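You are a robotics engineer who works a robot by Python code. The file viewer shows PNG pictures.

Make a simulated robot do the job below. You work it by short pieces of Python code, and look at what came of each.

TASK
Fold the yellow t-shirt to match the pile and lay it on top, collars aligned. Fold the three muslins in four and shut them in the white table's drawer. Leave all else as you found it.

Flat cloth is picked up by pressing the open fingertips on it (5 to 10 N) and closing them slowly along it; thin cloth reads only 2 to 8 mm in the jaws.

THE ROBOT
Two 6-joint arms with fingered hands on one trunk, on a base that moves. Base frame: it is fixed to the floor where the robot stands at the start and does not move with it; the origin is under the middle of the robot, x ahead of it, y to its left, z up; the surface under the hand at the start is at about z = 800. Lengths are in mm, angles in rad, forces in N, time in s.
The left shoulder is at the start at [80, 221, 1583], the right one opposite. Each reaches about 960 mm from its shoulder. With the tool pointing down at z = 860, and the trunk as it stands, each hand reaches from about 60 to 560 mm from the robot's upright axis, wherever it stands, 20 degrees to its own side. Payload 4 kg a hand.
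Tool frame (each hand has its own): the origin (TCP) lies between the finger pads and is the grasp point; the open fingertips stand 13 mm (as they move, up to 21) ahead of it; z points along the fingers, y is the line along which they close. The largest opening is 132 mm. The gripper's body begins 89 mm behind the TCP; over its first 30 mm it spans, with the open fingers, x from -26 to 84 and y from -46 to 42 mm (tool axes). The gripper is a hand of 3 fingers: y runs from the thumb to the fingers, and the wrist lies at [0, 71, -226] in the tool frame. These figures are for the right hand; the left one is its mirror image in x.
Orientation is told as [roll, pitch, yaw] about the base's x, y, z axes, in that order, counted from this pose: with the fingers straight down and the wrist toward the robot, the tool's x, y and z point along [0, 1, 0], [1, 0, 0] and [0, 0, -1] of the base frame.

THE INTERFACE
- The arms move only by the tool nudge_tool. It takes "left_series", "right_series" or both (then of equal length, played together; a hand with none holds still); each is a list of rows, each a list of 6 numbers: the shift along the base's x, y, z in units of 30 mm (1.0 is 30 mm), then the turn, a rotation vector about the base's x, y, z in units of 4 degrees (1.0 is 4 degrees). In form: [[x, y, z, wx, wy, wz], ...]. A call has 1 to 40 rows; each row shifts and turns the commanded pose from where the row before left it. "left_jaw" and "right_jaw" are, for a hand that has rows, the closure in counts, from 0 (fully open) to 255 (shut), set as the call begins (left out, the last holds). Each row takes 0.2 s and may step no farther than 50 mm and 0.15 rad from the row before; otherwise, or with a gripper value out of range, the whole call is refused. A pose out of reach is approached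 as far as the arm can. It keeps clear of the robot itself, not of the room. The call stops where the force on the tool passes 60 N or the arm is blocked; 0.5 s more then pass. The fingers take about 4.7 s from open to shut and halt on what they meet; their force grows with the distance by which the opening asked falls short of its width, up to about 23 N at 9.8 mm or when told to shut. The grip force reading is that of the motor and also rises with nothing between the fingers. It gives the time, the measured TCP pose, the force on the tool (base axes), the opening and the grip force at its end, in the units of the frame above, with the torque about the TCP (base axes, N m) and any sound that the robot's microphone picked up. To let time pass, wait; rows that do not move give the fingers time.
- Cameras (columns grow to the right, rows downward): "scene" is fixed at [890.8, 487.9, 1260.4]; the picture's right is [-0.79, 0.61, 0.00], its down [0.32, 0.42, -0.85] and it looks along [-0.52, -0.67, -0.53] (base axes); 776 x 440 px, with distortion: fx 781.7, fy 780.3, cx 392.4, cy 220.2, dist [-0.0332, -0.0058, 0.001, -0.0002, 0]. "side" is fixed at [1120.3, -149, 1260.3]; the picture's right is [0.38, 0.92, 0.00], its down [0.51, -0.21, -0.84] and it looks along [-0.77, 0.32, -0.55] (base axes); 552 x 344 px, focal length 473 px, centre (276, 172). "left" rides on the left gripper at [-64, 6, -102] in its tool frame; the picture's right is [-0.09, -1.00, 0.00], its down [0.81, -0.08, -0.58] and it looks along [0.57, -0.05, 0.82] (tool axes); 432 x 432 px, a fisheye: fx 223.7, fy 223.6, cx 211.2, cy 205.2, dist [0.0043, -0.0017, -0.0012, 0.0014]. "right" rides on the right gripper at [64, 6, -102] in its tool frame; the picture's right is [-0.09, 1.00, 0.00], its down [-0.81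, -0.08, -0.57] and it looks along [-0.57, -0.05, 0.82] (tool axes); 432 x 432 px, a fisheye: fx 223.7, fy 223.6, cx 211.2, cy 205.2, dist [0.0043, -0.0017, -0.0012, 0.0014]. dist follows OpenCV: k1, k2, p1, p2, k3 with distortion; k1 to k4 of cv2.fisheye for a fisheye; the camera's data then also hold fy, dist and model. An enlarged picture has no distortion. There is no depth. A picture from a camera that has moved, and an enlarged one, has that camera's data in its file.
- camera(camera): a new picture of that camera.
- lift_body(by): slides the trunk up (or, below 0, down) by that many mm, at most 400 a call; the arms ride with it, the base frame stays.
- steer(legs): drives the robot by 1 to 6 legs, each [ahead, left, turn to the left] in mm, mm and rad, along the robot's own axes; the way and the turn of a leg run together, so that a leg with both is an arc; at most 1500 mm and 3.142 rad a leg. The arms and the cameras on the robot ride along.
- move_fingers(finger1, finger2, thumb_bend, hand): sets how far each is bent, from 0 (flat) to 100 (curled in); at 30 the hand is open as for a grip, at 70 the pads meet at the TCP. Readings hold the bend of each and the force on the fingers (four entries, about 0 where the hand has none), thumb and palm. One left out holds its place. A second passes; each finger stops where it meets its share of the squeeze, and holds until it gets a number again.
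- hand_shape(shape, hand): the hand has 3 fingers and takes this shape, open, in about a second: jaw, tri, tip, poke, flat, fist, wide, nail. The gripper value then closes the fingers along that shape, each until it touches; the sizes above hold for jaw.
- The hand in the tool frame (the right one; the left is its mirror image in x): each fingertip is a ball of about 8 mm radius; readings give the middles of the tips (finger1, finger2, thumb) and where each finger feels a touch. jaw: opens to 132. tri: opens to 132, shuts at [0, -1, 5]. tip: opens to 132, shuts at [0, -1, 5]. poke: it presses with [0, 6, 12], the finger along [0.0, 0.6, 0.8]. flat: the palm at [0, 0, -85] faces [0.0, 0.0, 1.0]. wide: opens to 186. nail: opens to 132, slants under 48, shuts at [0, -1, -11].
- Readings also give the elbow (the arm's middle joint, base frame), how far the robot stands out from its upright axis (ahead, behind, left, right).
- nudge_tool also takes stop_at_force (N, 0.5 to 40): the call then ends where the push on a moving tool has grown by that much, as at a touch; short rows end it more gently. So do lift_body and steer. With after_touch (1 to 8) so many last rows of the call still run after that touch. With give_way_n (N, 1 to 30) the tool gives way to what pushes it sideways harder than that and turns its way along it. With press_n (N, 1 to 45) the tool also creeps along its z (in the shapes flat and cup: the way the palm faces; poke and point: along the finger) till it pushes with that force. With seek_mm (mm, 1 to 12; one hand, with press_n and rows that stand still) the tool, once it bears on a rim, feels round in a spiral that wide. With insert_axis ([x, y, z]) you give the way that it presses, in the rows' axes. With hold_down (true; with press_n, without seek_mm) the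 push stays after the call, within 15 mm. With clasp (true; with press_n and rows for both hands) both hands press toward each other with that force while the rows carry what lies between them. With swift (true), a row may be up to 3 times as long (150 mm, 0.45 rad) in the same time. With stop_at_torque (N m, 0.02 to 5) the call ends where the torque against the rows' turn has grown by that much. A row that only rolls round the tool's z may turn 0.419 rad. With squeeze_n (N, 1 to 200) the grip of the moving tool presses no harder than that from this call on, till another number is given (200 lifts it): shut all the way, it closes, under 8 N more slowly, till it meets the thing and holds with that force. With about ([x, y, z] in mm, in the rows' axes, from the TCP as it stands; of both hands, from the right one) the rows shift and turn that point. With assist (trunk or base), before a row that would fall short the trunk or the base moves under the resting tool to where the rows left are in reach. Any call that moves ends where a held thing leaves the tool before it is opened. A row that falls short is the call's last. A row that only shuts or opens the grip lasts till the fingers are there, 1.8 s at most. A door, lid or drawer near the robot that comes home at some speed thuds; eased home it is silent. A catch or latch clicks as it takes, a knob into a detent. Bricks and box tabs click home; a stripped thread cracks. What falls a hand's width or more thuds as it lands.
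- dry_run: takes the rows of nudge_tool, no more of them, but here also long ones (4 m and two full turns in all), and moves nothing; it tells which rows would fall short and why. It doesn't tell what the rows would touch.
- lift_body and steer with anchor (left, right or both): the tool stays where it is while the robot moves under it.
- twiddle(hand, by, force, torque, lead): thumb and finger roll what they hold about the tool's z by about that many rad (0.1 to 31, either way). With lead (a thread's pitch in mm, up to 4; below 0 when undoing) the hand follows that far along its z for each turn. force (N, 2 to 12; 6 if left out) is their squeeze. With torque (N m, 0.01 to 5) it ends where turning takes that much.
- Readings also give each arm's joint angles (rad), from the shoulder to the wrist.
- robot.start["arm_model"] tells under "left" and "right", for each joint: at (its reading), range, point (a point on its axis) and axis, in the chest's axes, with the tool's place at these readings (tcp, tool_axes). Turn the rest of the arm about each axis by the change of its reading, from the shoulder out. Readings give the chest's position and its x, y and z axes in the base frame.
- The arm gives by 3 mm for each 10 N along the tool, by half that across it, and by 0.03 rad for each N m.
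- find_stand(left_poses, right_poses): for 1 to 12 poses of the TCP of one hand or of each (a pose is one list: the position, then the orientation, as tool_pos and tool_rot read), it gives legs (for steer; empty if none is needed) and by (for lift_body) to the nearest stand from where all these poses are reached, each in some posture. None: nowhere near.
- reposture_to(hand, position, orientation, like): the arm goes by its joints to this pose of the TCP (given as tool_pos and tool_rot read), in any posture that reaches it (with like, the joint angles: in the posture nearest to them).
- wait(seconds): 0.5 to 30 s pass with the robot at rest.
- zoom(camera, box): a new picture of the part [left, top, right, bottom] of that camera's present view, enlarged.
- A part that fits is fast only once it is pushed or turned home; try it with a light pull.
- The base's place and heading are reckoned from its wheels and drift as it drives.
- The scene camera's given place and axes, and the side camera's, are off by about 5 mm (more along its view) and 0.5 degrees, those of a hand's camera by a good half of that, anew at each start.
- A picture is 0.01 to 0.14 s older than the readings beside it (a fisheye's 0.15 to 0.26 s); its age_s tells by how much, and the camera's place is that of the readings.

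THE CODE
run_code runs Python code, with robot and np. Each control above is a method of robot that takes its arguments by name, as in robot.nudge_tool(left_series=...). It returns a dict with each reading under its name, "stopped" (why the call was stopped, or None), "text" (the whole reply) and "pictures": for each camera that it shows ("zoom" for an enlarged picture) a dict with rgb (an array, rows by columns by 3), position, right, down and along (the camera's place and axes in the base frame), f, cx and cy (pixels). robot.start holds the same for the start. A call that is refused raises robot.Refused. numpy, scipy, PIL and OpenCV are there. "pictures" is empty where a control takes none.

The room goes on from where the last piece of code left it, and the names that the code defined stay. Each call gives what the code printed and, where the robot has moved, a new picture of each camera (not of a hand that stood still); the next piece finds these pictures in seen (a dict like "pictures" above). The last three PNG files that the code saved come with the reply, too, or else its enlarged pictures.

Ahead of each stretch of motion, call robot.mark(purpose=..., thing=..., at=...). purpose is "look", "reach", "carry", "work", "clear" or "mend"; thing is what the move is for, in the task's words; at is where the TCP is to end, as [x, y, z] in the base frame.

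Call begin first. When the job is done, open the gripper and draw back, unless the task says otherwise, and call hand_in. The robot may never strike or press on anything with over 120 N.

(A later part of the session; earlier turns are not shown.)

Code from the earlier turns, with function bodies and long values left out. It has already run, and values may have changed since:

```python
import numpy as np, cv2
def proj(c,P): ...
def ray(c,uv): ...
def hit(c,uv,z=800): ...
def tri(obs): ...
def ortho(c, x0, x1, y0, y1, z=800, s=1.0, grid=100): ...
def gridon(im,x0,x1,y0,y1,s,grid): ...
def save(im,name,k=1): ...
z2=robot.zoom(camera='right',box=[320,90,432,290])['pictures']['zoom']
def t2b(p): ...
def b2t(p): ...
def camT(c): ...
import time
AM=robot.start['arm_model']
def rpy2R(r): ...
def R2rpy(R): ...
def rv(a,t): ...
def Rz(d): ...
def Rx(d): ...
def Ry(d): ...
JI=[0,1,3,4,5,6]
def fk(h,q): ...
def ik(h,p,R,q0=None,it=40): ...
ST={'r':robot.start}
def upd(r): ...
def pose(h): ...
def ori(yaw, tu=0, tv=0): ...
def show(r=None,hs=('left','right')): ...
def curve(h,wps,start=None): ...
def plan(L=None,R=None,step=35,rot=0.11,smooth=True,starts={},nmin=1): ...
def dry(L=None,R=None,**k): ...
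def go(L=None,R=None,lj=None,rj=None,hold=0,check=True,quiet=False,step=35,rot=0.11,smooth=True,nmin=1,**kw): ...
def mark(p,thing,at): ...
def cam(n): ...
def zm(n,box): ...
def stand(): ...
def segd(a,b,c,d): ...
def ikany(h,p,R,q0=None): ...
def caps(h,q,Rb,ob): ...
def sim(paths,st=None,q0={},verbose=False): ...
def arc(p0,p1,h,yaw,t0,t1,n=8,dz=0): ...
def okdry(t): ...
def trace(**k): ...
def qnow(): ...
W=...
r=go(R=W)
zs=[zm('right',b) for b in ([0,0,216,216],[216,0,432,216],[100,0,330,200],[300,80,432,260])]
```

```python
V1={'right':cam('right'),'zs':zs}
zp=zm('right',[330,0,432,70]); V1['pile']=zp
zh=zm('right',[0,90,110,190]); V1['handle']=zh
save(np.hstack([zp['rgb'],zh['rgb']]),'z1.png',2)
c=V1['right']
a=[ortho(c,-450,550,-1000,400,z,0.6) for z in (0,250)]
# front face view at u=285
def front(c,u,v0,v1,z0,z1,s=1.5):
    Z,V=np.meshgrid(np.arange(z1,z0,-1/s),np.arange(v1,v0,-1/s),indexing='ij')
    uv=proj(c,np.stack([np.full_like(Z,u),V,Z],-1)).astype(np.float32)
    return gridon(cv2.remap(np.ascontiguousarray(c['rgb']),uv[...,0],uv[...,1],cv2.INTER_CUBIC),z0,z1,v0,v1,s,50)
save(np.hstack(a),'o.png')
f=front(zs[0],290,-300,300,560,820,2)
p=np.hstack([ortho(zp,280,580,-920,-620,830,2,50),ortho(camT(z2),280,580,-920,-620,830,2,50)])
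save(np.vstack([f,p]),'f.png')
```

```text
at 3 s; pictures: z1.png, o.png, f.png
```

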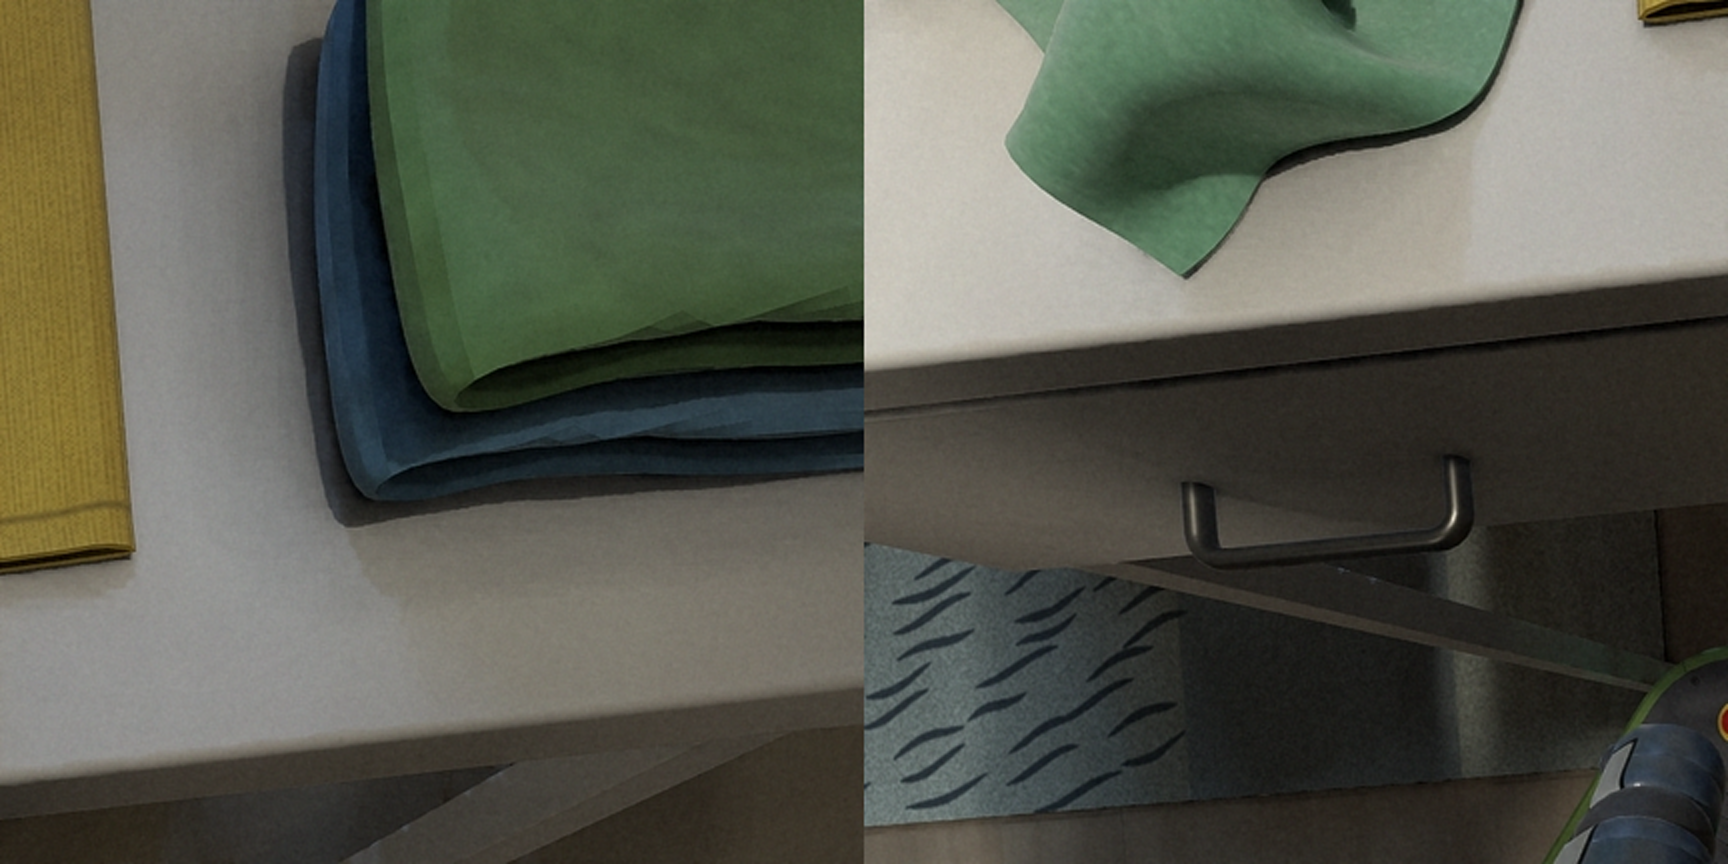

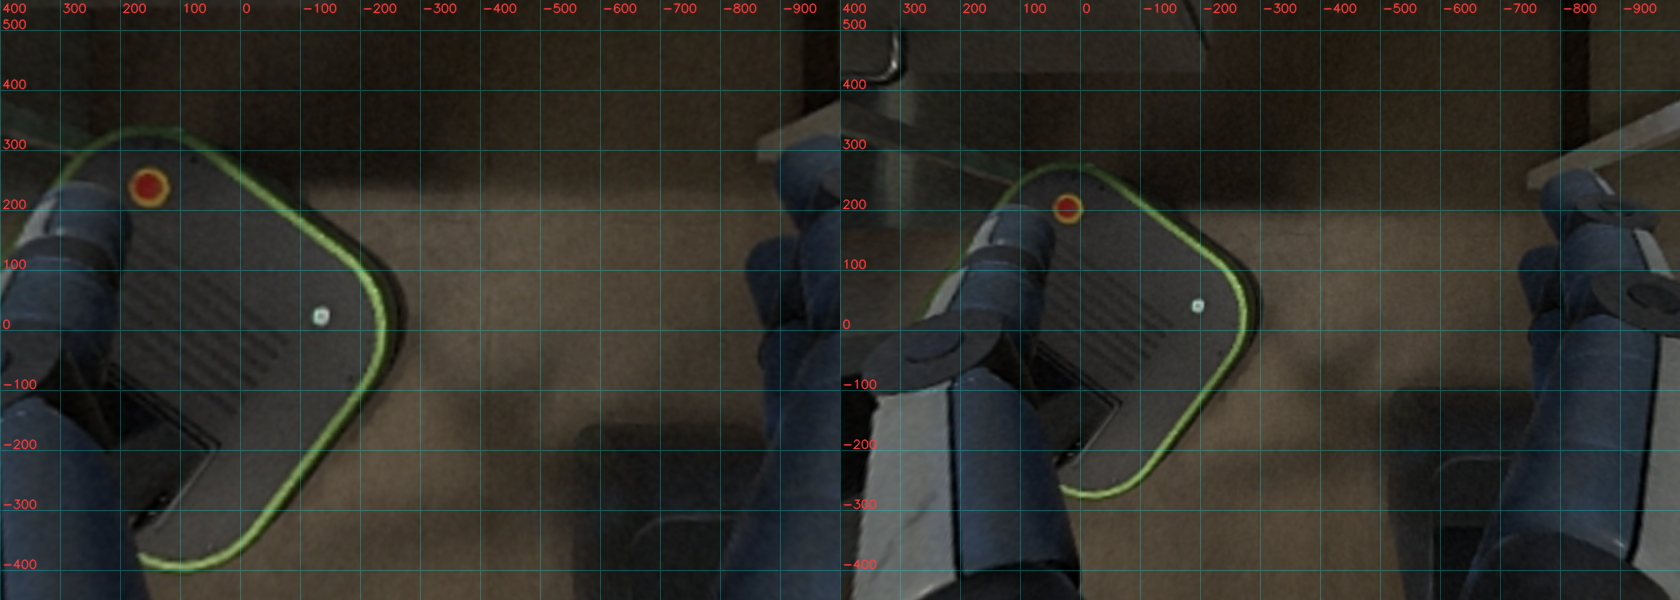

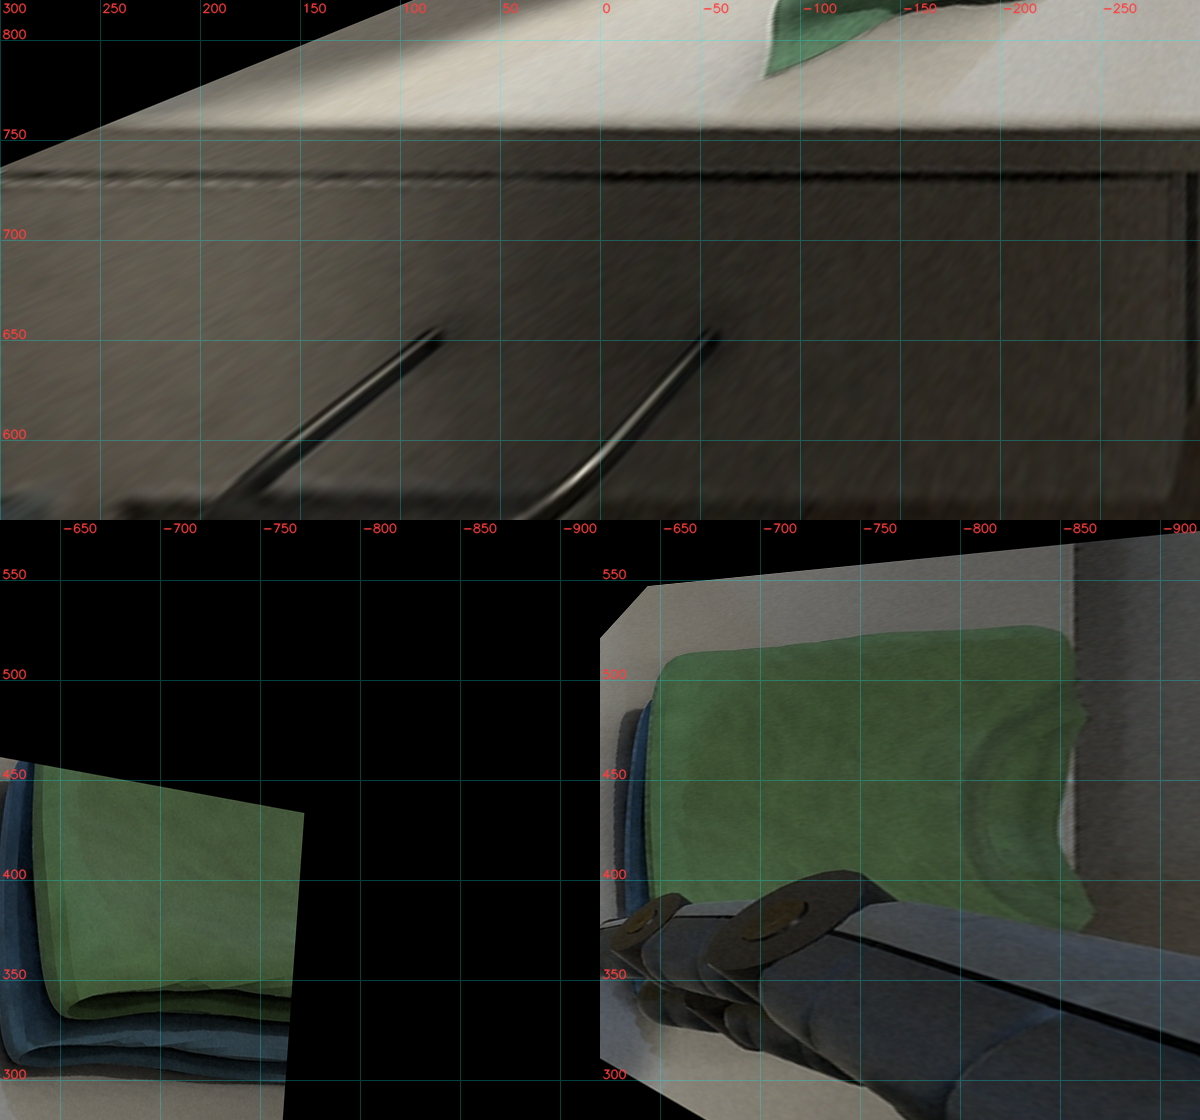

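```python
lib6=r'''
def _prep(h):
    m=AM[h]; q=np.array(m['at']); z=np.zeros(7); P,R,pts,axs=fk(h,z)
    return dict(P=P,R=R,pts=pts,axs=axs,wt=R.T@(pts[4]-P),rng=np.array(m['range']))
KZ={h:_prep(h) for h in AM}
def wrap(a): return (a+np.pi)%(2*np.pi)-np.pi
def sang(a,x,y):
    x=x-a*(a@x);y=y-a*(a@y); return np.arctan2(a@np.cross(x,y),x@y)
def ika(h,p,R,flip=False):
    K=KZ[h]; pts,ax=K['pts'],K['axs']; w=p+R@K['wt']; d=w-pts[1]
    yaw=np.arctan2(d[1],d[0]); q0=yaw*np.sign(ax[0][2]); r=np.hypot(d[0],d[1])
    a=pts[2]-pts[1]; b=pts[4]-pts[2]; L1=np.hypot(a[0],a[2]); L2=np.hypot(b[0],b[2]); D=np.hypot(r,d[2])
    over=max(0,D-(L1+L2-1)); D=min(D,L1+L2-1); D=max(D,60)
    al=np.arccos(np.clip((L1*L1+D*D-L2*L2)/(2*L1*D),-1,1)); be=np.arccos(np.clip((D*D-L1*L1-L2*L2)/(2*L1*L2),-1,1))
    a0=np.arctan2(a[0],-a[2]); b0=np.arctan2(b[0],-b[2]); ua=np.arctan2(r,-d[2])-al
    q1=ua-a0; q3=be-(b0-a0)
    R3=rv(ax[0],q0)@rv(ax[1],q1)@rv(ax[2],q3); M=R3.T@R@K['R'].T
    t=M@ax[5]; s=np.sign(ax[3]@ax[5]); q5=-np.arccos(np.clip(s*(t@ax[3]),-1,1))
    if flip: q5=-q5
    q4=sang(ax[3],rv(ax[4],q5)@ax[5],t); N=(rv(ax[3],q4)@rv(ax[4],q5)).T@M; q6=sang(ax[5],ax[4],N@ax[4])
    q=np.array([q0,q1,0,q3,q4,q5,q6]); mg=np.minimum(q-K['rng'][:,0],K['rng'][:,1]-q)[JI]
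    el=pts[1]+L1*np.array([np.sin(ua)*np.cos(yaw),np.sin(ua)*np.sin(yaw),-np.cos(ua)])
    return q,over,mg,pts[1],el,w
_s=np.linspace(0,1,6)[:,None]
def sim2(paths,st=None,verbose=False):
    st=st or stand(); Rb=Rz(st[2]); ob=np.array([st[0],st[1],st[3]])+Rb@[4.7,0,0]
    out={}; S={}; body=1e3; slack=1e3; mm=9; vmin=1e4; zlow=1e4
    for h,path in paths.items():
        S[h]=[]; sx=64 if h=='right' else -64; qp=None
        for p,R in path:
            pl=Rb.T@(np.array(p,float)-ob); Rl=Rb.T@R; q,over,mg,sh,el,w=ika(h,pl,Rl)
            sl=720-np.linalg.norm(w-sh); slack=min(slack,sl); m=min(mg[0],mg[1],mg[3],mg[4],mg[5],mg[2] if q[3]>1.5 else 9)
            if qp is not None and np.abs(q-qp).max()>2.0: m=-1
            qp=q; mm=min(mm,m); hb=pl+Rl@[0,0,-115]
            pts=np.vstack([sh+_s*(el-sh),el+_s*(w-el),w+_s[::2]*(hb-w),hb,pl+Rl@[0,0,-60],pl+Rl@[0,0,-15],pl+Rl@[sx*1.1,6,-108]])
            rad=np.r_[[55]*6,[52]*6,[62,58,52],48,35,22,24]
            bx=np.maximum(np.abs(pts[2:,:2]-[-80,0])-[110,120],0); body=min(body,(np.linalg.norm(bx,axis=1)-rad[2:]).min())
            Wp=pts@Rb.T+ob; S[h].append((Wp,rad)); vmin=min(vmin,(Wp[:,1]-rad).min()); zlow=min(zlow,np.delete(Wp[:,2]-rad,[16,17]).min())
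            if verbose: print(h[0],np.round(p),q.round(2),'sl',round(sl),'m',round(m,2),'el',(Rb@el+ob).round())
    gap=999
    if len(S)==2:
        gap=min((np.linalg.norm(A[0][:,None]-B[0][None],axis=2)-A[1][:,None]-B[1][None]).min() for A,B in zip(S['left'],S['right']))
    return dict(slack=round(slack),marg=round(float(mm),2),gap=round(gap),body=round(body),vmin=round(vmin),zlow=round(zlow))
def score(r): return min(r['slack']/40,r['marg']/0.25,r['gap']/60,(r['body']+10)/50,(r['vmin']+915)/40,2)
def baseok(st,drawer=0):
    Rb=Rz(st[2])[:2,:2]; o=np.array(st[:2]); 
    def dist(p):
        l=np.abs(Rb.T@(np.array(p)-o)); return np.linalg.norm(np.maximum(l-[165,140],0))-100
    obs=[(-150,v) for v in range(-545,-860,-50)]+[(u,-545) for u in range(-150,-470,-50)]+[(280,-860),(280,225),(320,225),(320,-860)]
    mast=max((o+Rb@np.array([x,y]))[0] for x in (20,-190) for y in (-110,110))
    return min(min(dist(p) for p in obs)-25, 268-drawer-mast-25)>0
def search(pf,us,vs,ps,zs,top=6,drawer=0):
    res=[]
    for u in us:
        for v in vs:
            for p in ps:
                if not baseok((u,v,p),drawer): continue
                for z in zs:
                    r=sim2(pf,(u,v,p,z)); res.append((round(score(r),2),(u,v,p,z),r))
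    res.sort(key=lambda x:-x[0])
    for x in res[:top]: print('  ',x)
    return res
'''
open('lib6.py','w').write(lib6); exec(lib6)
print(sim2({'right':[pose('right')]},verbose=True),ST['r']['right_joint angles'],b2t(ST['r']['right_elbow']))
print(sim2({'left':[pose('left')]},verbose=True),ST['r']['left_joint angles'])
Lf=arc((680,-205,815),(680,-451,830),100,90,(0,0),(0,-55),4); Ln=arc((358,-275,815),(358,-381,830),45,90,(0,0),(0,-55),4)
Rf=arc((680,-637,815),(680,-391,830),100,-90,(0,0),(0,55),4); Rn=arc((358,-567,815),(358,-461,830),45,-90,(0,0),(0,55),4)
t=time.time(); RES={}
for n,pf in [('L Lfar',{'left':Lf,'right':Ln}),('L Rfar',{'left':Ln,'right':Lf}),('R Lfar',{'left':Rf,'right':Rn}),('R Rfar',{'left':Rn,'right':Rf})]:
    print(n); RES[n]=search(pf,[80,130,180],[-500,-420,-340,-260,-180],[-60,-45,-30,-15,0,15,30],[1400,1460,1520],4)
print(time.time()-t)
```

```text
r [  99. -379.  901.] [ 0.77 -0.35  0.    1.63  0.61 -1.94 -0.04] sl 174 m 0.06 el [ -81. -135. 1217.]
{'slack': 174, 'marg': 0.06, 'gap': 999, 'body': -17, 'vmin': -511, 'zlow': 947} [0.759, -0.347, 0.0, 1.639, 0.618, -1.944, -0.033] [ -83.90587652 -134.60982091 1217.        ]
l [ 555. -114.  899.] [ 0.03  0.41  0.    0.88 -0.03 -1.99 -0.04] sl 39 m 0.01 el [ 349.   24. 1255.]
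{'slack': 39, 'marg': 0.01, 'gap': 999, 'body': 103, 'vmin': -219, 'zlow': 966} [0.044, 0.401, 0.0, 0.904, -0.031, -2.004, -0.045]
L Lfar
   (-0.12, (130, -180, -45, 1400), {'slack': -5, 'marg': -0.01, 'gap': 10, 'body': 20, 'vmin': -657, 'zlow': 848})
   (-0.53, (130, -260, -60, 1520), {'slack': 15, 'marg': 0.26, 'gap': -32, 'body': -17, 'vmin': -657, 'zlow': 848})
   (-0.55, (80, -260, -60, 1520), {'slack': -9, 'marg': 0.32, 'gap': -33, 'body': -7, 'vmin': -657, 'zlow': 848})
   (-0.6, (80, -180, -60, 1460), {'slack': -15, 'marg': 0.27, 'gap': -36, 'body': 7, 'vmin': -657, 'zlow': 848})
L Rfar
   (-0.28, (180, -340, 15, 1520), {'slack': -3, 'marg': 0.17, 'gap': -17, 'body': 1, 'vmin': -657, 'zlow': 848})
   (-0.35, (180, -420, 15, 1460), {'slack': -14, 'marg': 0.03, 'gap': -7, 'body': 11, 'vmin': -668, 'zlow': 848})
   (-0.48, (130, -420, 15, 1400), {'slack': -9, 'marg': -0.07, 'gap': -29, 'body': 23, 'vmin': -668, 'zlow': 848})
   (-0.48, (180, -340, 0, 1460), {'slack': -11, 'marg': 0.09, 'gap': -29, 'body': 13, 'vmin': -657, 'zlow': 848})
R Lfar
   (-0.12, (130, -340, -60, 1520), {'slack': 14, 'marg': 0.11, 'gap': -7, 'body': -6, 'vmin': -770, 'zlow': 848})
   (-0.12, (130, -260, -60, 1460), {'slack': 1, 'marg': -0.03, 'gap': 3, 'body': 16, 'vmin': -770, 'zlow': 848})
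   (-0.25, (80, -340, -60, 1520), {'slack': -10, 'marg': 0.17, 'gap': -10, 'body': -1, 'vmin': -770, 'zlow': 848})
   (-0.25, (130, -340, -45, 1460), {'slack': 7, 'marg': -0.02, 'gap': -15, 'body': 11, 'vmin': -770, 'zlow': 848})
R Rfar
   (-0.65, (180, -420, 15, 1520), {'slack': -2, 'marg': 0.09, 'gap': -39, 'body': -2, 'vmin': -770, 'zlow': 848})
   (-0.7, (130, -420, 15, 1520), {'slack': -28, 'marg': 0.14, 'gap': -34, 'body': 9, 'vmin': -770, 'zlow': 848})
   (-0.72, (180, -500, 15, 1460), {'slack': -7, 'marg': -0.17, 'gap': -43, 'body': 11, 'vmin': -770, 'zlow': 848})
   (-0.72, (180, -260, -15, 1520), {'slack': -27, 'marg': 0.17, 'gap': -43, 'body': 23, 'vmin': -770, 'zlow': 848})
2.876674175262451
at 3 s; pictures: none, as the robot has not moved
```

```python
from scipy.optimize import differential_evolution
def basemarg(st,drawer=0):
    Rb=Rz(st[2])[:2,:2]; o=np.array(st[:2])
    obs=np.array([(-150,v) for v in range(-545,-860,-50)]+[(u,-545) for u in range(-150,-470,-50)]+[(280,-860),(280,225),(320,225),(320,-860)])
    l=np.abs((obs-o)@Rb); d=np.linalg.norm(np.maximum(l-[165,140],0),axis=1).min()-100
    mast=max((o+Rb@np.array([x,y]))[0] for x in (20,-190) for y in (-110,110))
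    return min(d-25,268-drawer-mast-40)
def sidefold(side,far,x,n=4):
    # side +1 left flap, -1 right flap ; x: yawF0,yawF1,tiltF,tuF, yawN0,yawN1,tiltN,tuN
    c=-421; F0=(680,c+side*216,815);F1=(680,c-side*30,830);N0=(358,c+side*146,815);N1=(358,c+side*40,830)
    def a(p0,p1,h,y0,y1,t,tu):
        return [(p,ori(y0+(y1-y0)*i/n,tu*i/n,-side*t*i/n)) for i,(p,_) in enumerate(arc(p0,p1,h,0,(0,0),(0,0),n))]
    near='right' if far=='left' else 'left'
    return {far:a(F0,F1,100,*x[:4]),near:a(N0,N1,45,*x[4:])}
def opt(side,far,yF,yN,seed=0):
    def f(z):
        st=z[:4]; r=sim2(sidefold(side,far,z[4:]),st)
        s=min(score(r),1.0,1+basemarg(st)/30,(r['zlow']-815)/25)
        return -s+0.004*(abs(z[4]-yF)+abs(z[5]-yF)*.5+abs(z[8]-yN)+abs(z[9]-yN)*.5)+0.006*(45-z[6])+0.012*(60-z[10])+0.002*(abs(z[7])+abs(z[11]))
    b=[(40,200),(-520,-120),(-70,40),(1350,1583),(yF-35,yF+35),(yF-45,yF+45),(15,45),(-25,25),(yN-35,yN+35),(yN-45,yN+45),(25,60),(-25,25)]
    r=differential_evolution(f,b,popsize=5,maxiter=35,seed=seed,polish=False,tol=0)
    print(side,far,yF,yN,round(r.fun,2),r.x.round().astype(int).tolist(),sim2(sidefold(side,far,r.x[4:]),r.x[:4])); return r
t=time.time()
for side in (1,-1):
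    for yF in (90,-90):
        for yN in (90,-90):
            if time.time()-t<100: opt(side,'left',yF,yN)
print(time.time()-t)
```

```text
Traceback (most recent call last):
  File "code15", line 28, in <module>
    if time.time()-t<100: opt(side,'left',yF,yN)
                          ~~~^^^^^^^^^^^^^^^^^^^
  File "code15", line 22, in opt
    r=differential_evolution(f,b,popsize=5,maxiter=35,seed=seed,polish=False,tol=0)
RuntimeError: The map-like callable must be of the form f(func, iterable), returning a sequence of numbers the same length as 'iterable'
at 3 s; pictures: none, as the robot has not moved
```

```python
_sim2=sim2
def sim2(paths,st=None,verbose=False): return _sim2(paths,None if st is None else tuple(st),verbose)
t=time.time()
for side in (1,-1):
    for yF in (90,-90):
        for yN in (90,-90):
            if time.time()-t<100: opt(side,'left',yF,yN)
print(time.time()-t)
```

```text
1 left 90 90 -0.54 [131, -122, -41, 1403, 88, 96, 18, 5, 111, 74, 55, -15] {'slack': 55, 'marg': 0.27, 'gap': 79, 'body': 37, 'vmin': -588, 'zlow': 845}
1 left 90 -90 -0.77 [75, -285, -22, 1425, 87, 86, 31, -12, -90, -101, 54, -1] {'slack': 44, 'marg': 0.25, 'gap': 101, 'body': 46, 'vmin': -666, 'zlow': 845}
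1 left -90 90 0.18 [173, -287, -35, 1537, -94, -124, 17, -15, 94, 95, 59, 15] {'slack': 12, 'marg': 0.11, 'gap': 11, 'body': 0, 'vmin': -634, 'zlow': 839}
1 left -90 -90 -0.38 [128, -351, -26, 1509, -90, -135, 18, -10, -91, -82, 56, -3] {'slack': 32, 'marg': 0.22, 'gap': 50, 'body': 26, 'vmin': -670, 'zlow': 835}
-1 left 90 90 -0.7 [130, -126, -53, 1356, 90, 93, 45, 12, 88, 93, 54, -1] {'slack': 39, 'marg': 0.23, 'gap': 69, 'body': 31, 'vmin': -685, 'zlow': 844}
-1 left 90 -90 -0.62 [122, -342, -21, 1411, 95, 89, 40, 6, -91, -95, 45, 2] {'slack': 44, 'marg': 0.22, 'gap': 62, 'body': 34, 'vmin': -700, 'zlow': 863}
-1 left -90 90 0.07 [140, -200, -69, 1459, -115, -104, 41, -5, 99, 95, 59, 6] {'slack': 7, 'marg': 0.1, 'gap': 12, 'body': -2, 'vmin': -763, 'zlow': 825}
-1 left -90 -90 -0.09 [134, -311, -54, 1499, -120, -90, 39, 12, -90, -99, 57, -1] {'slack': 15, 'marg': 0.11, 'gap': 20, 'body': 7, 'vmin': -760, 'zlow': 845}
89.01367712020874
at 3 s; pictures: none, as the robot has not moved
```

```python
st=(112,-325,-22,1420)
print(basemarg(st),sim2(sidefold(1,'left',[90,90,32,-5,-90,-100,52,0]),st),sim2(sidefold(-1,'left',[90,90,40,5,-90,-95,45,0]),st))
def drive(u,v,ph,**k):
    s=stand(); d=Rz(s[2]).T@np.array([u-s[0],v-s[1],0]); th=np.radians(ph-s[2])
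    al=Rz(-np.degrees(th)/2)@d/np.sinc(th/2/np.pi)
    r=upd(robot.steer(legs=[[float(al[0]),float(al[1]),float(th)]],**k)); show(r); return r
mark('reach','yellow t-shirt',(680,-300,900))
r=drive(*st[:3])
```

```text
37.12737547966219 {'slack': 77, 'marg': 0.25, 'gap': 66, 'body': 36, 'vmin': -664, 'zlow': 851} {'slack': 23, 'marg': 0.19, 'gap': 76, 'body': 37, 'vmin': -700, 'zlow': 863}
l [ 679.1 -298.7  899.6] rpy [  0.   0. -23.] F [0.6 0.8 0.1] w 131.8 g 0.0 ff [0.1, 0.1, 0.0, 0.1, 0.0]
r [ 304.  -669.1  901.2] rpy [ 35.  -0. -76.] F [-1.8  1.  -0.5] w 131.8 g 0.0 ff [0.0, 0.1, 0.0, 0.1, 0.0]
t 6.4 base [ 116. -327.] -22.4 chest z 1582.7
at 6 s; pictures: scene, right, left, side
```

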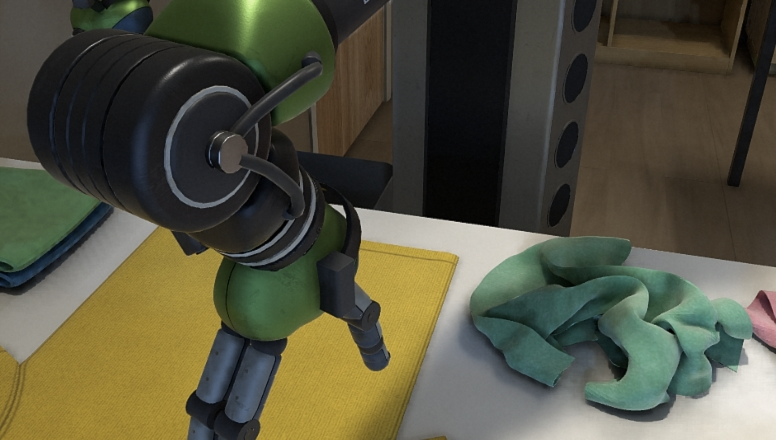

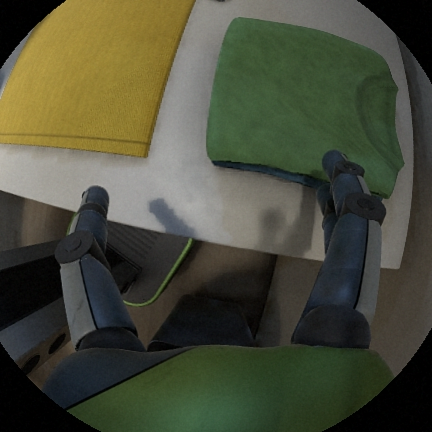

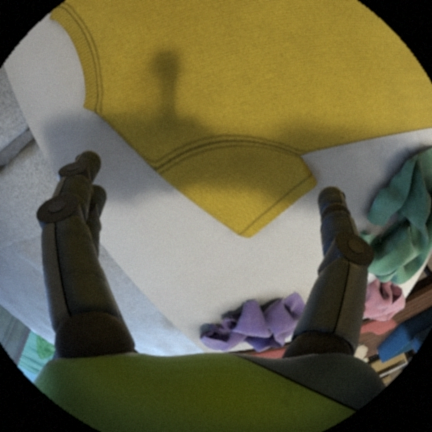

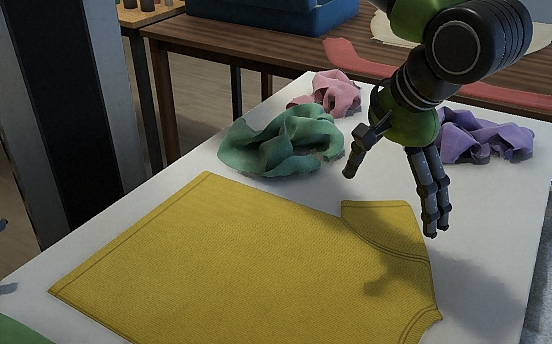

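```python
def mosaic(cs,x0,x1,y0,y1,z=800,s=1.0,grid=50):
    out=None
    for c in cs:
        im=ortho(c,x0,x1,y0,y1,z,s,0)
        m=cv2.erode((im.sum(2)>0).astype(np.uint8),np.ones((5,5)))>0
        if out is None: out=im
        else: out[m]=im[m]
    return gridon(out,x0,x1,y0,y1,s,grid) if grid else out
def handview(h):
    return [zm(h,[0,0,216,216]),zm(h,[216,0,432,216]),zm(h,[90,0,340,250]),zm(h,[100,120,330,350])]
V2={'l':handview('left'),'r':handview('right'),'rp':zm('right',[190,0,420,230]),'side':cam('side'),'scene':cam('scene')}
save(np.hstack([mosaic(V2['l'][::-1],250,880,-720,-120,803,1.3),mosaic(V2['r'][::-1],250,880,-950,-350,803,1.3)]),'o.png')
save(np.hstack([ortho(V2['rp'],280,580,-920,-620,830,2,50),ortho(camT(z2),280,580,-920,-620,830,2,50)]),'p.png')
```

```text
at 6 s; pictures: o.png, p.png
```

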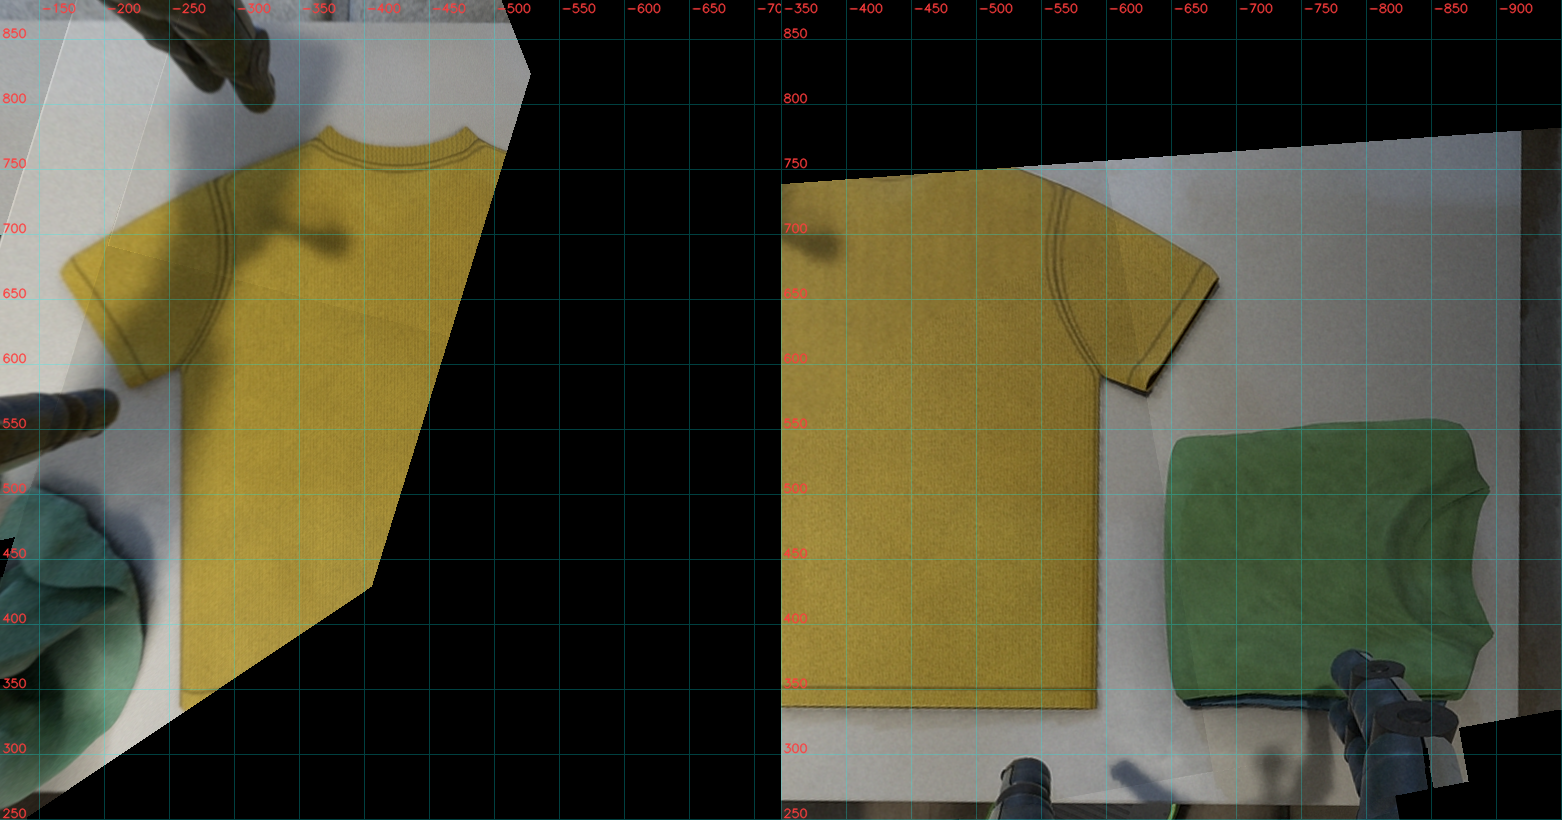

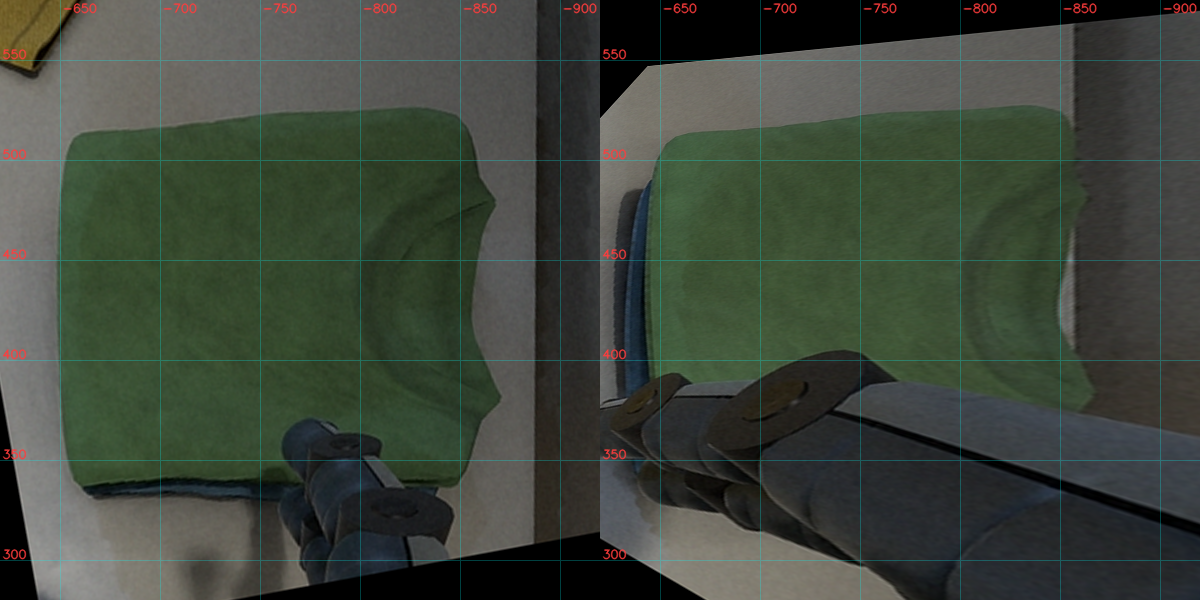

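```python
def jaw(w): return int(round(255*(1-w/132)))
L=[((672,-275,915),ori(20,-12,5)),((662,-208,1025),ori(105))]
R=[((325,-560,955),ori(-80,-20,0)),((358,-285,1025),ori(-90))]
plan(L,R); print(sim2(trace()))
mark('reach','yellow t-shirt, left sleeve and hem corner',(662,-208,862))
r=go(L,R,lj=jaw(40),rj=jaw(32))
r=upd(robot.lift_body(by=-163)); show()
print(r['left_fingertips'],r['right_fingertips'])
```

```text
{'slack': 41, 'marg': 0.01, 'gap': 55, 'body': -25, 'vmin': -831, 'zlow': 947}
DRY: right hand would fall short: row 4, 5, 6, 7, 8, 9, 10, 11, 12, 13, 14, 15, 16, 17, 18, 19, 20, 21 (row 4: the arm would meet the robot's body; short by 15.0 mm and 0.035 rad; another posture of the arm reaches the last pose; with assist the robot looks for a place from which the rows are in reach)
left fingertips at the last pose, as now bent (base frame): [[603.0, 287.0, 1021.0], [588.0, 268.0, 1021.0], [713.0, 186.0, 1021.0]]
right fingertips at the last pose, as now bent (base frame): [[512.0, -64.0, 1020.0], [493.0, -78.0, 1019.0], [413.0, 48.0, 1021.0]]
Traceback (most recent call last):
  File "code19", line 7, in <module>
    r=go(L,R,lj=jaw(40),rj=jaw(32))
RuntimeError: dry run
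at 6 s; pictures: scene, side
```

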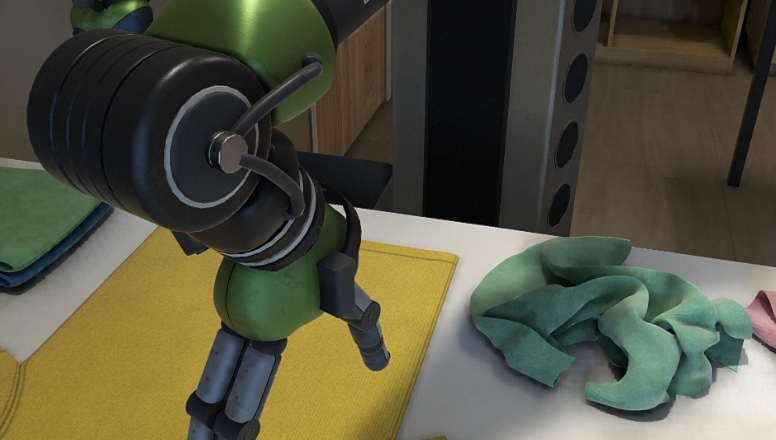

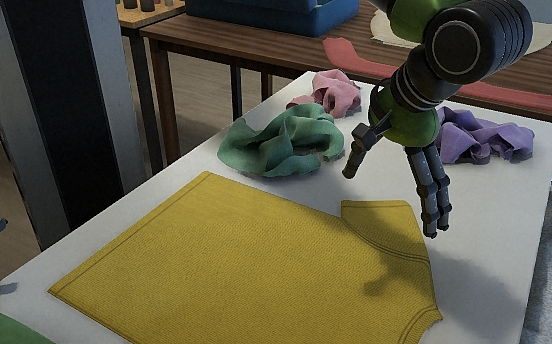

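```python
R=[((400,-580,935),ori(-82,-14,0)),((358,-285,1025),ori(-90))]
plan(L,R); print(sim2(trace()))
r=go(L,R,lj=jaw(40),rj=jaw(32))
r=upd(robot.lift_body(by=-163)); show()
print(r['left_fingertips'],r['right_fingertips'])
```

```text
{'slack': 41, 'marg': 0.01, 'gap': 55, 'body': -18, 'vmin': -831, 'zlow': 947}
l [ 662.1 -207.7 1025.1] rpy [  0.   0. 105.] F [ 0.1  0.1 -0.5] w 40.3 g 0.1 ff [0.0, 0.0, 0.0, 0.0, 0.0]
r [ 358.9 -284.6 1024.5] rpy [  0.   0. -90.] F [-0.  -0.2  0.1] w 31.7 g 0.1 ff [0.0, 0.1, 0.1, 0.1, 0.0]
t 11.9 base [ 116. -327.] -22.4 chest z 1582.7 
l [ 661.5 -208.1  862.7] rpy [  0.   0. 105.] F [0.5 0.2 0.3] w 40.3 g 0.0 ff [0.1, 0.1, 0.1, 0.1, 0.0]
r [ 358.4 -284.9  862.6] rpy [  0.   0. -90.] F [-0.1 -0.   0.1] w 31.7 g 0.1 ff [0.0, 0.0, 0.0, 0.0, 0.1]
t 14.5 base [ 116. -327.] -22.4 chest z 1420.4 
[[-12.0, 27.9, 5.2], [12.3, 27.9, 4.6], [-0.8, -29.5, 4.4]] [[11.4, 24.3, 5.0], [-11.9, 23.3, 5.2], [0.1, -26.0, 4.3]]
at 15 s; pictures: scene, right, left, side
```

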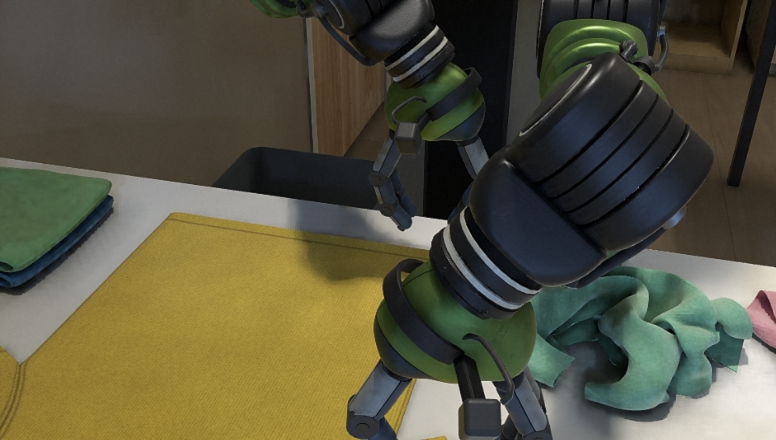

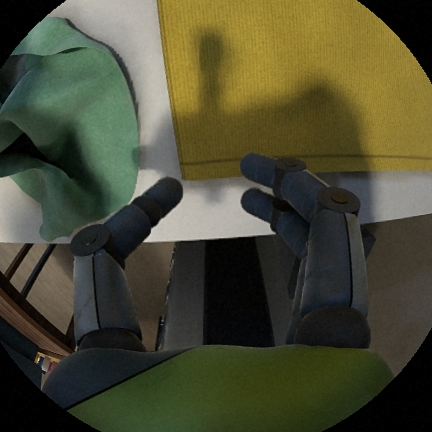

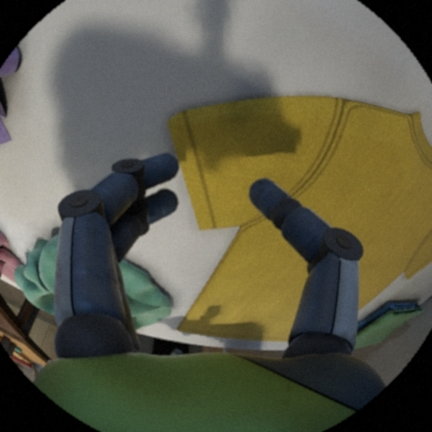

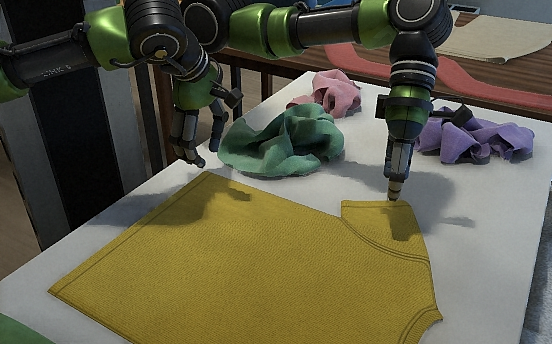

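```python
def tips(h,p=None,R=None,w=None):
    p0,R0_=pose(h); p=p0 if p is None else np.array(p,float); R=R0_ if R is None else R
    T=np.array(ST['r'][h+'_fingertips']) if w is None else np.array([[12,8+w/2,5],[-12,8+w/2,5],[0,-9-w/2,4]])
    return p+T@R.T
def local(h,half=110,z=803,s=3,c=None,pts=None,ctr=None):
    p=pose(h)[0] if ctr is None else ctr; c=c or zm(h,[90,40,330,280]); x0,x1,y0,y1=p[0]-half,p[0]+half,p[1]-half,p[1]+half
    im=ortho(c,x0,x1,y0,y1,z,s,50)
    for t in (tips(h) if pts is None else pts): cv2.circle(im,(int((y1-t[1])*s),int((x1-t[0])*s)),int(8*s),(255,0,0),1)
    return im
save(np.hstack([local('left')[:660,:660],local('right')[:660,:660]]),'o.png')
```

```text
at 15 s; pictures: o.png
```

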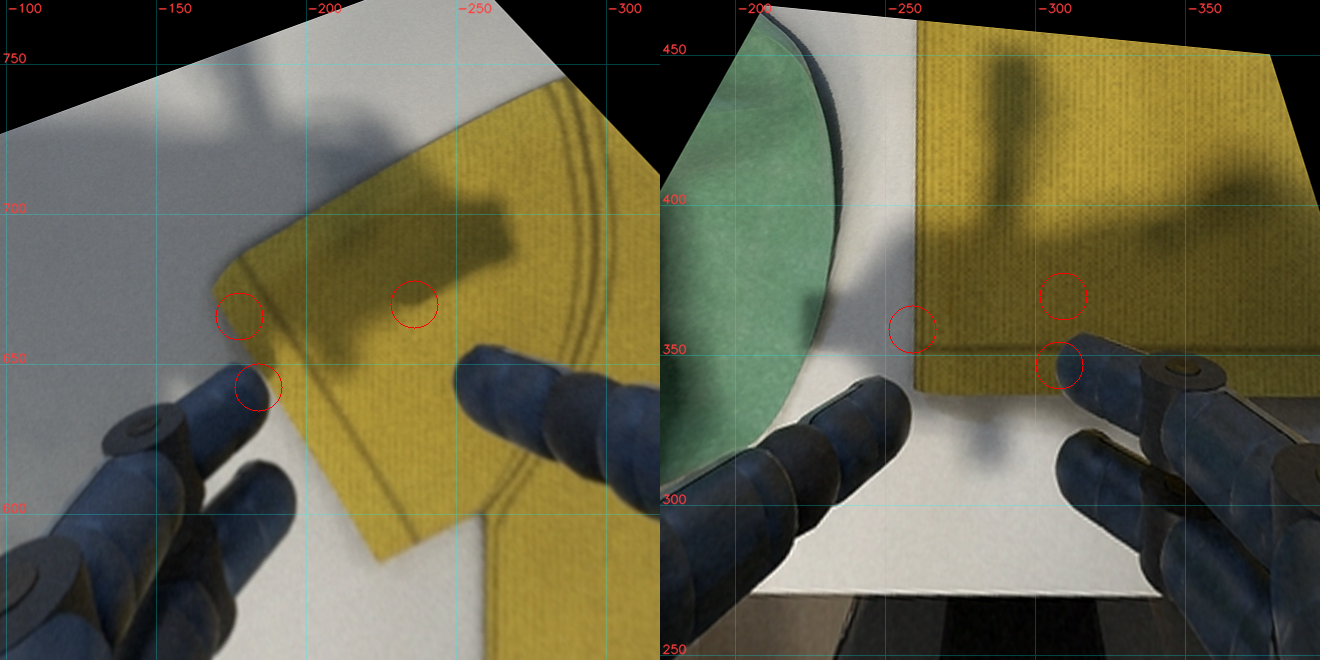

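```python
Z=[0]*6
def rows(d,n): return [list(t2b(np.array(d,float))/30/n)+[0,0,0]]*n
def press(hs,n=7,k=4):
    r=upd(robot.nudge_tool(**{h+'_series':[Z]*k for h in hs},press_n=n)); return r
def pinch(shift,n=7,k=6,tail=3,**kw):
    a={}
    for h,d in shift.items(): a[h+'_series']=rows(d,k)+[Z]*tail; a[h+'_jaw']=255
    r=upd(robot.nudge_tool(**a,press_n=n,**kw)); return r
r=go([((662,-212,822),ori(112))],[((360,-290,822),ori(-90))],step=20)
r=press(['left','right']); show(); print(r['text'][:200])
```

```text
l [ 662.2 -211.4  821.6] rpy [ -0.  -0. 112.] F [0.7 0.7 0.4] w 40.3 g 0.1 ff [0.0, 0.0, 0.0, 0.0, 0.0]
r [ 360.1 -290.   821.5] rpy [ -0.  -0. -90.] F [-0.5  0.4  0.5] w 31.7 g 0.0 ff [0.1, 0.0, 0.0, 0.1, 0.0]
t 15.7 base [ 116. -327.] -22.4 chest z 1420.3 
l [ 661.6 -211.8  815.8] rpy [ -0.  -0. 112.] F [0.2 1.  7.8] w 40.6 g 0.1 ff [0.0, 0.0, 0.1, 0.0, 0.1]
r [ 359.7 -290.1  815.8] rpy [  0.   0. -90.] F [-1.  -1.2  8.2] w 32.5 g 0.1 ff [0.0, 0.1, 0.0, 0.1, 0.1]
t 16.8 base [ 116. -327.] -22.4 chest z 1420.7 
time: 16.8
left_tool_pos: [655.9, 229.0, 815.8]
left_tool_rot: [-0.003, -0.002, 2.601]
left_wrist_force: [-0.4, 0.9, 7.8]
left_mean force: [0.01, 0.73, 2.1]
left_ft_torque: [-0.01, 0.16, -0.02]
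left_w
at 17 s; pictures: scene, right, left, side
```

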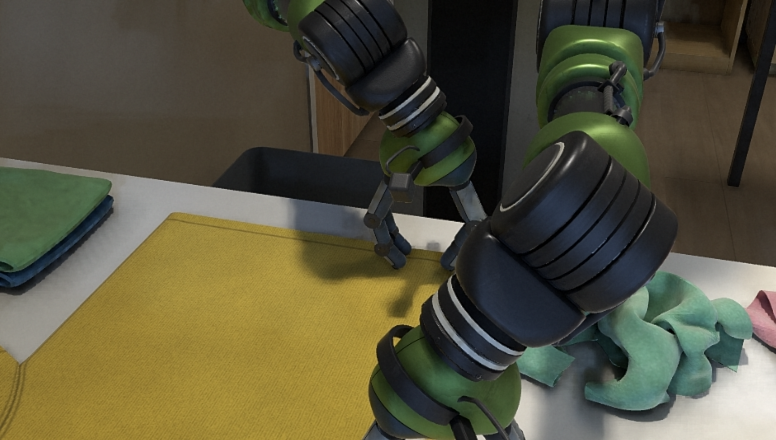

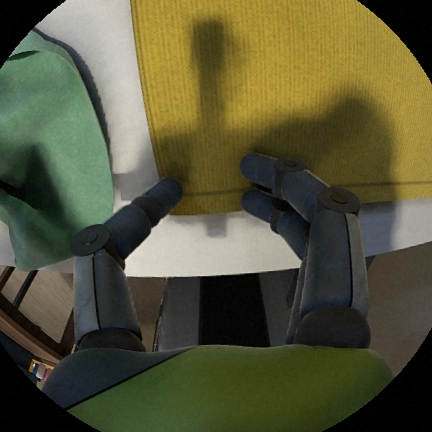

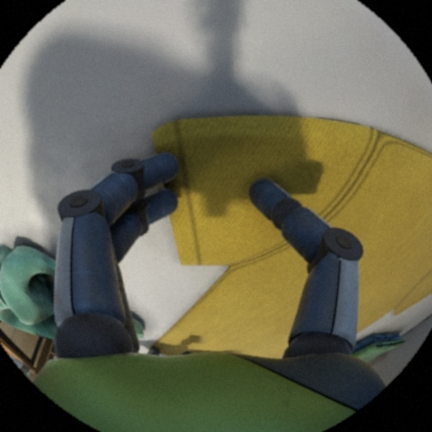

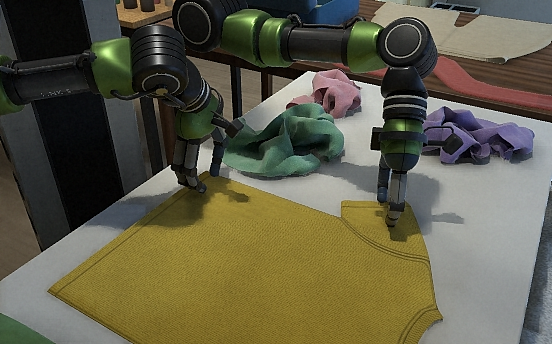

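```python
mark('work','yellow t-shirt, fold the left side in',(662,-228,816))
r=pinch({'left':(6,-15,0),'right':(0,-12,0)},k=4,tail=5); show()
def hz(box=[130,100,300,270]):
    return np.hstack([zm(h,box)['rgb'] for h in ('left','right')])
save(hz(),'z.png',1.5)
```

```text
l [ 668.  -225.9  816.7] rpy [ -0.  -0. 112.] F [-0.9  2.4  8.7] w 0.0 g 0.1 ff [0.1, 0.1, 0.0, 0.1, 0.0]
r [ 360.  -301.1  816.1] rpy [  0.   0. -90.] F [ 0.6 -0.4  5.4] w 0.0 g 22.8 ff [0.0, 0.0, 0.1, 0.0, 0.0]
t 19.2 base [ 116. -327.] -22.4 chest z 1420.4
at 19 s; pictures: scene, right, left, side, z.png
```

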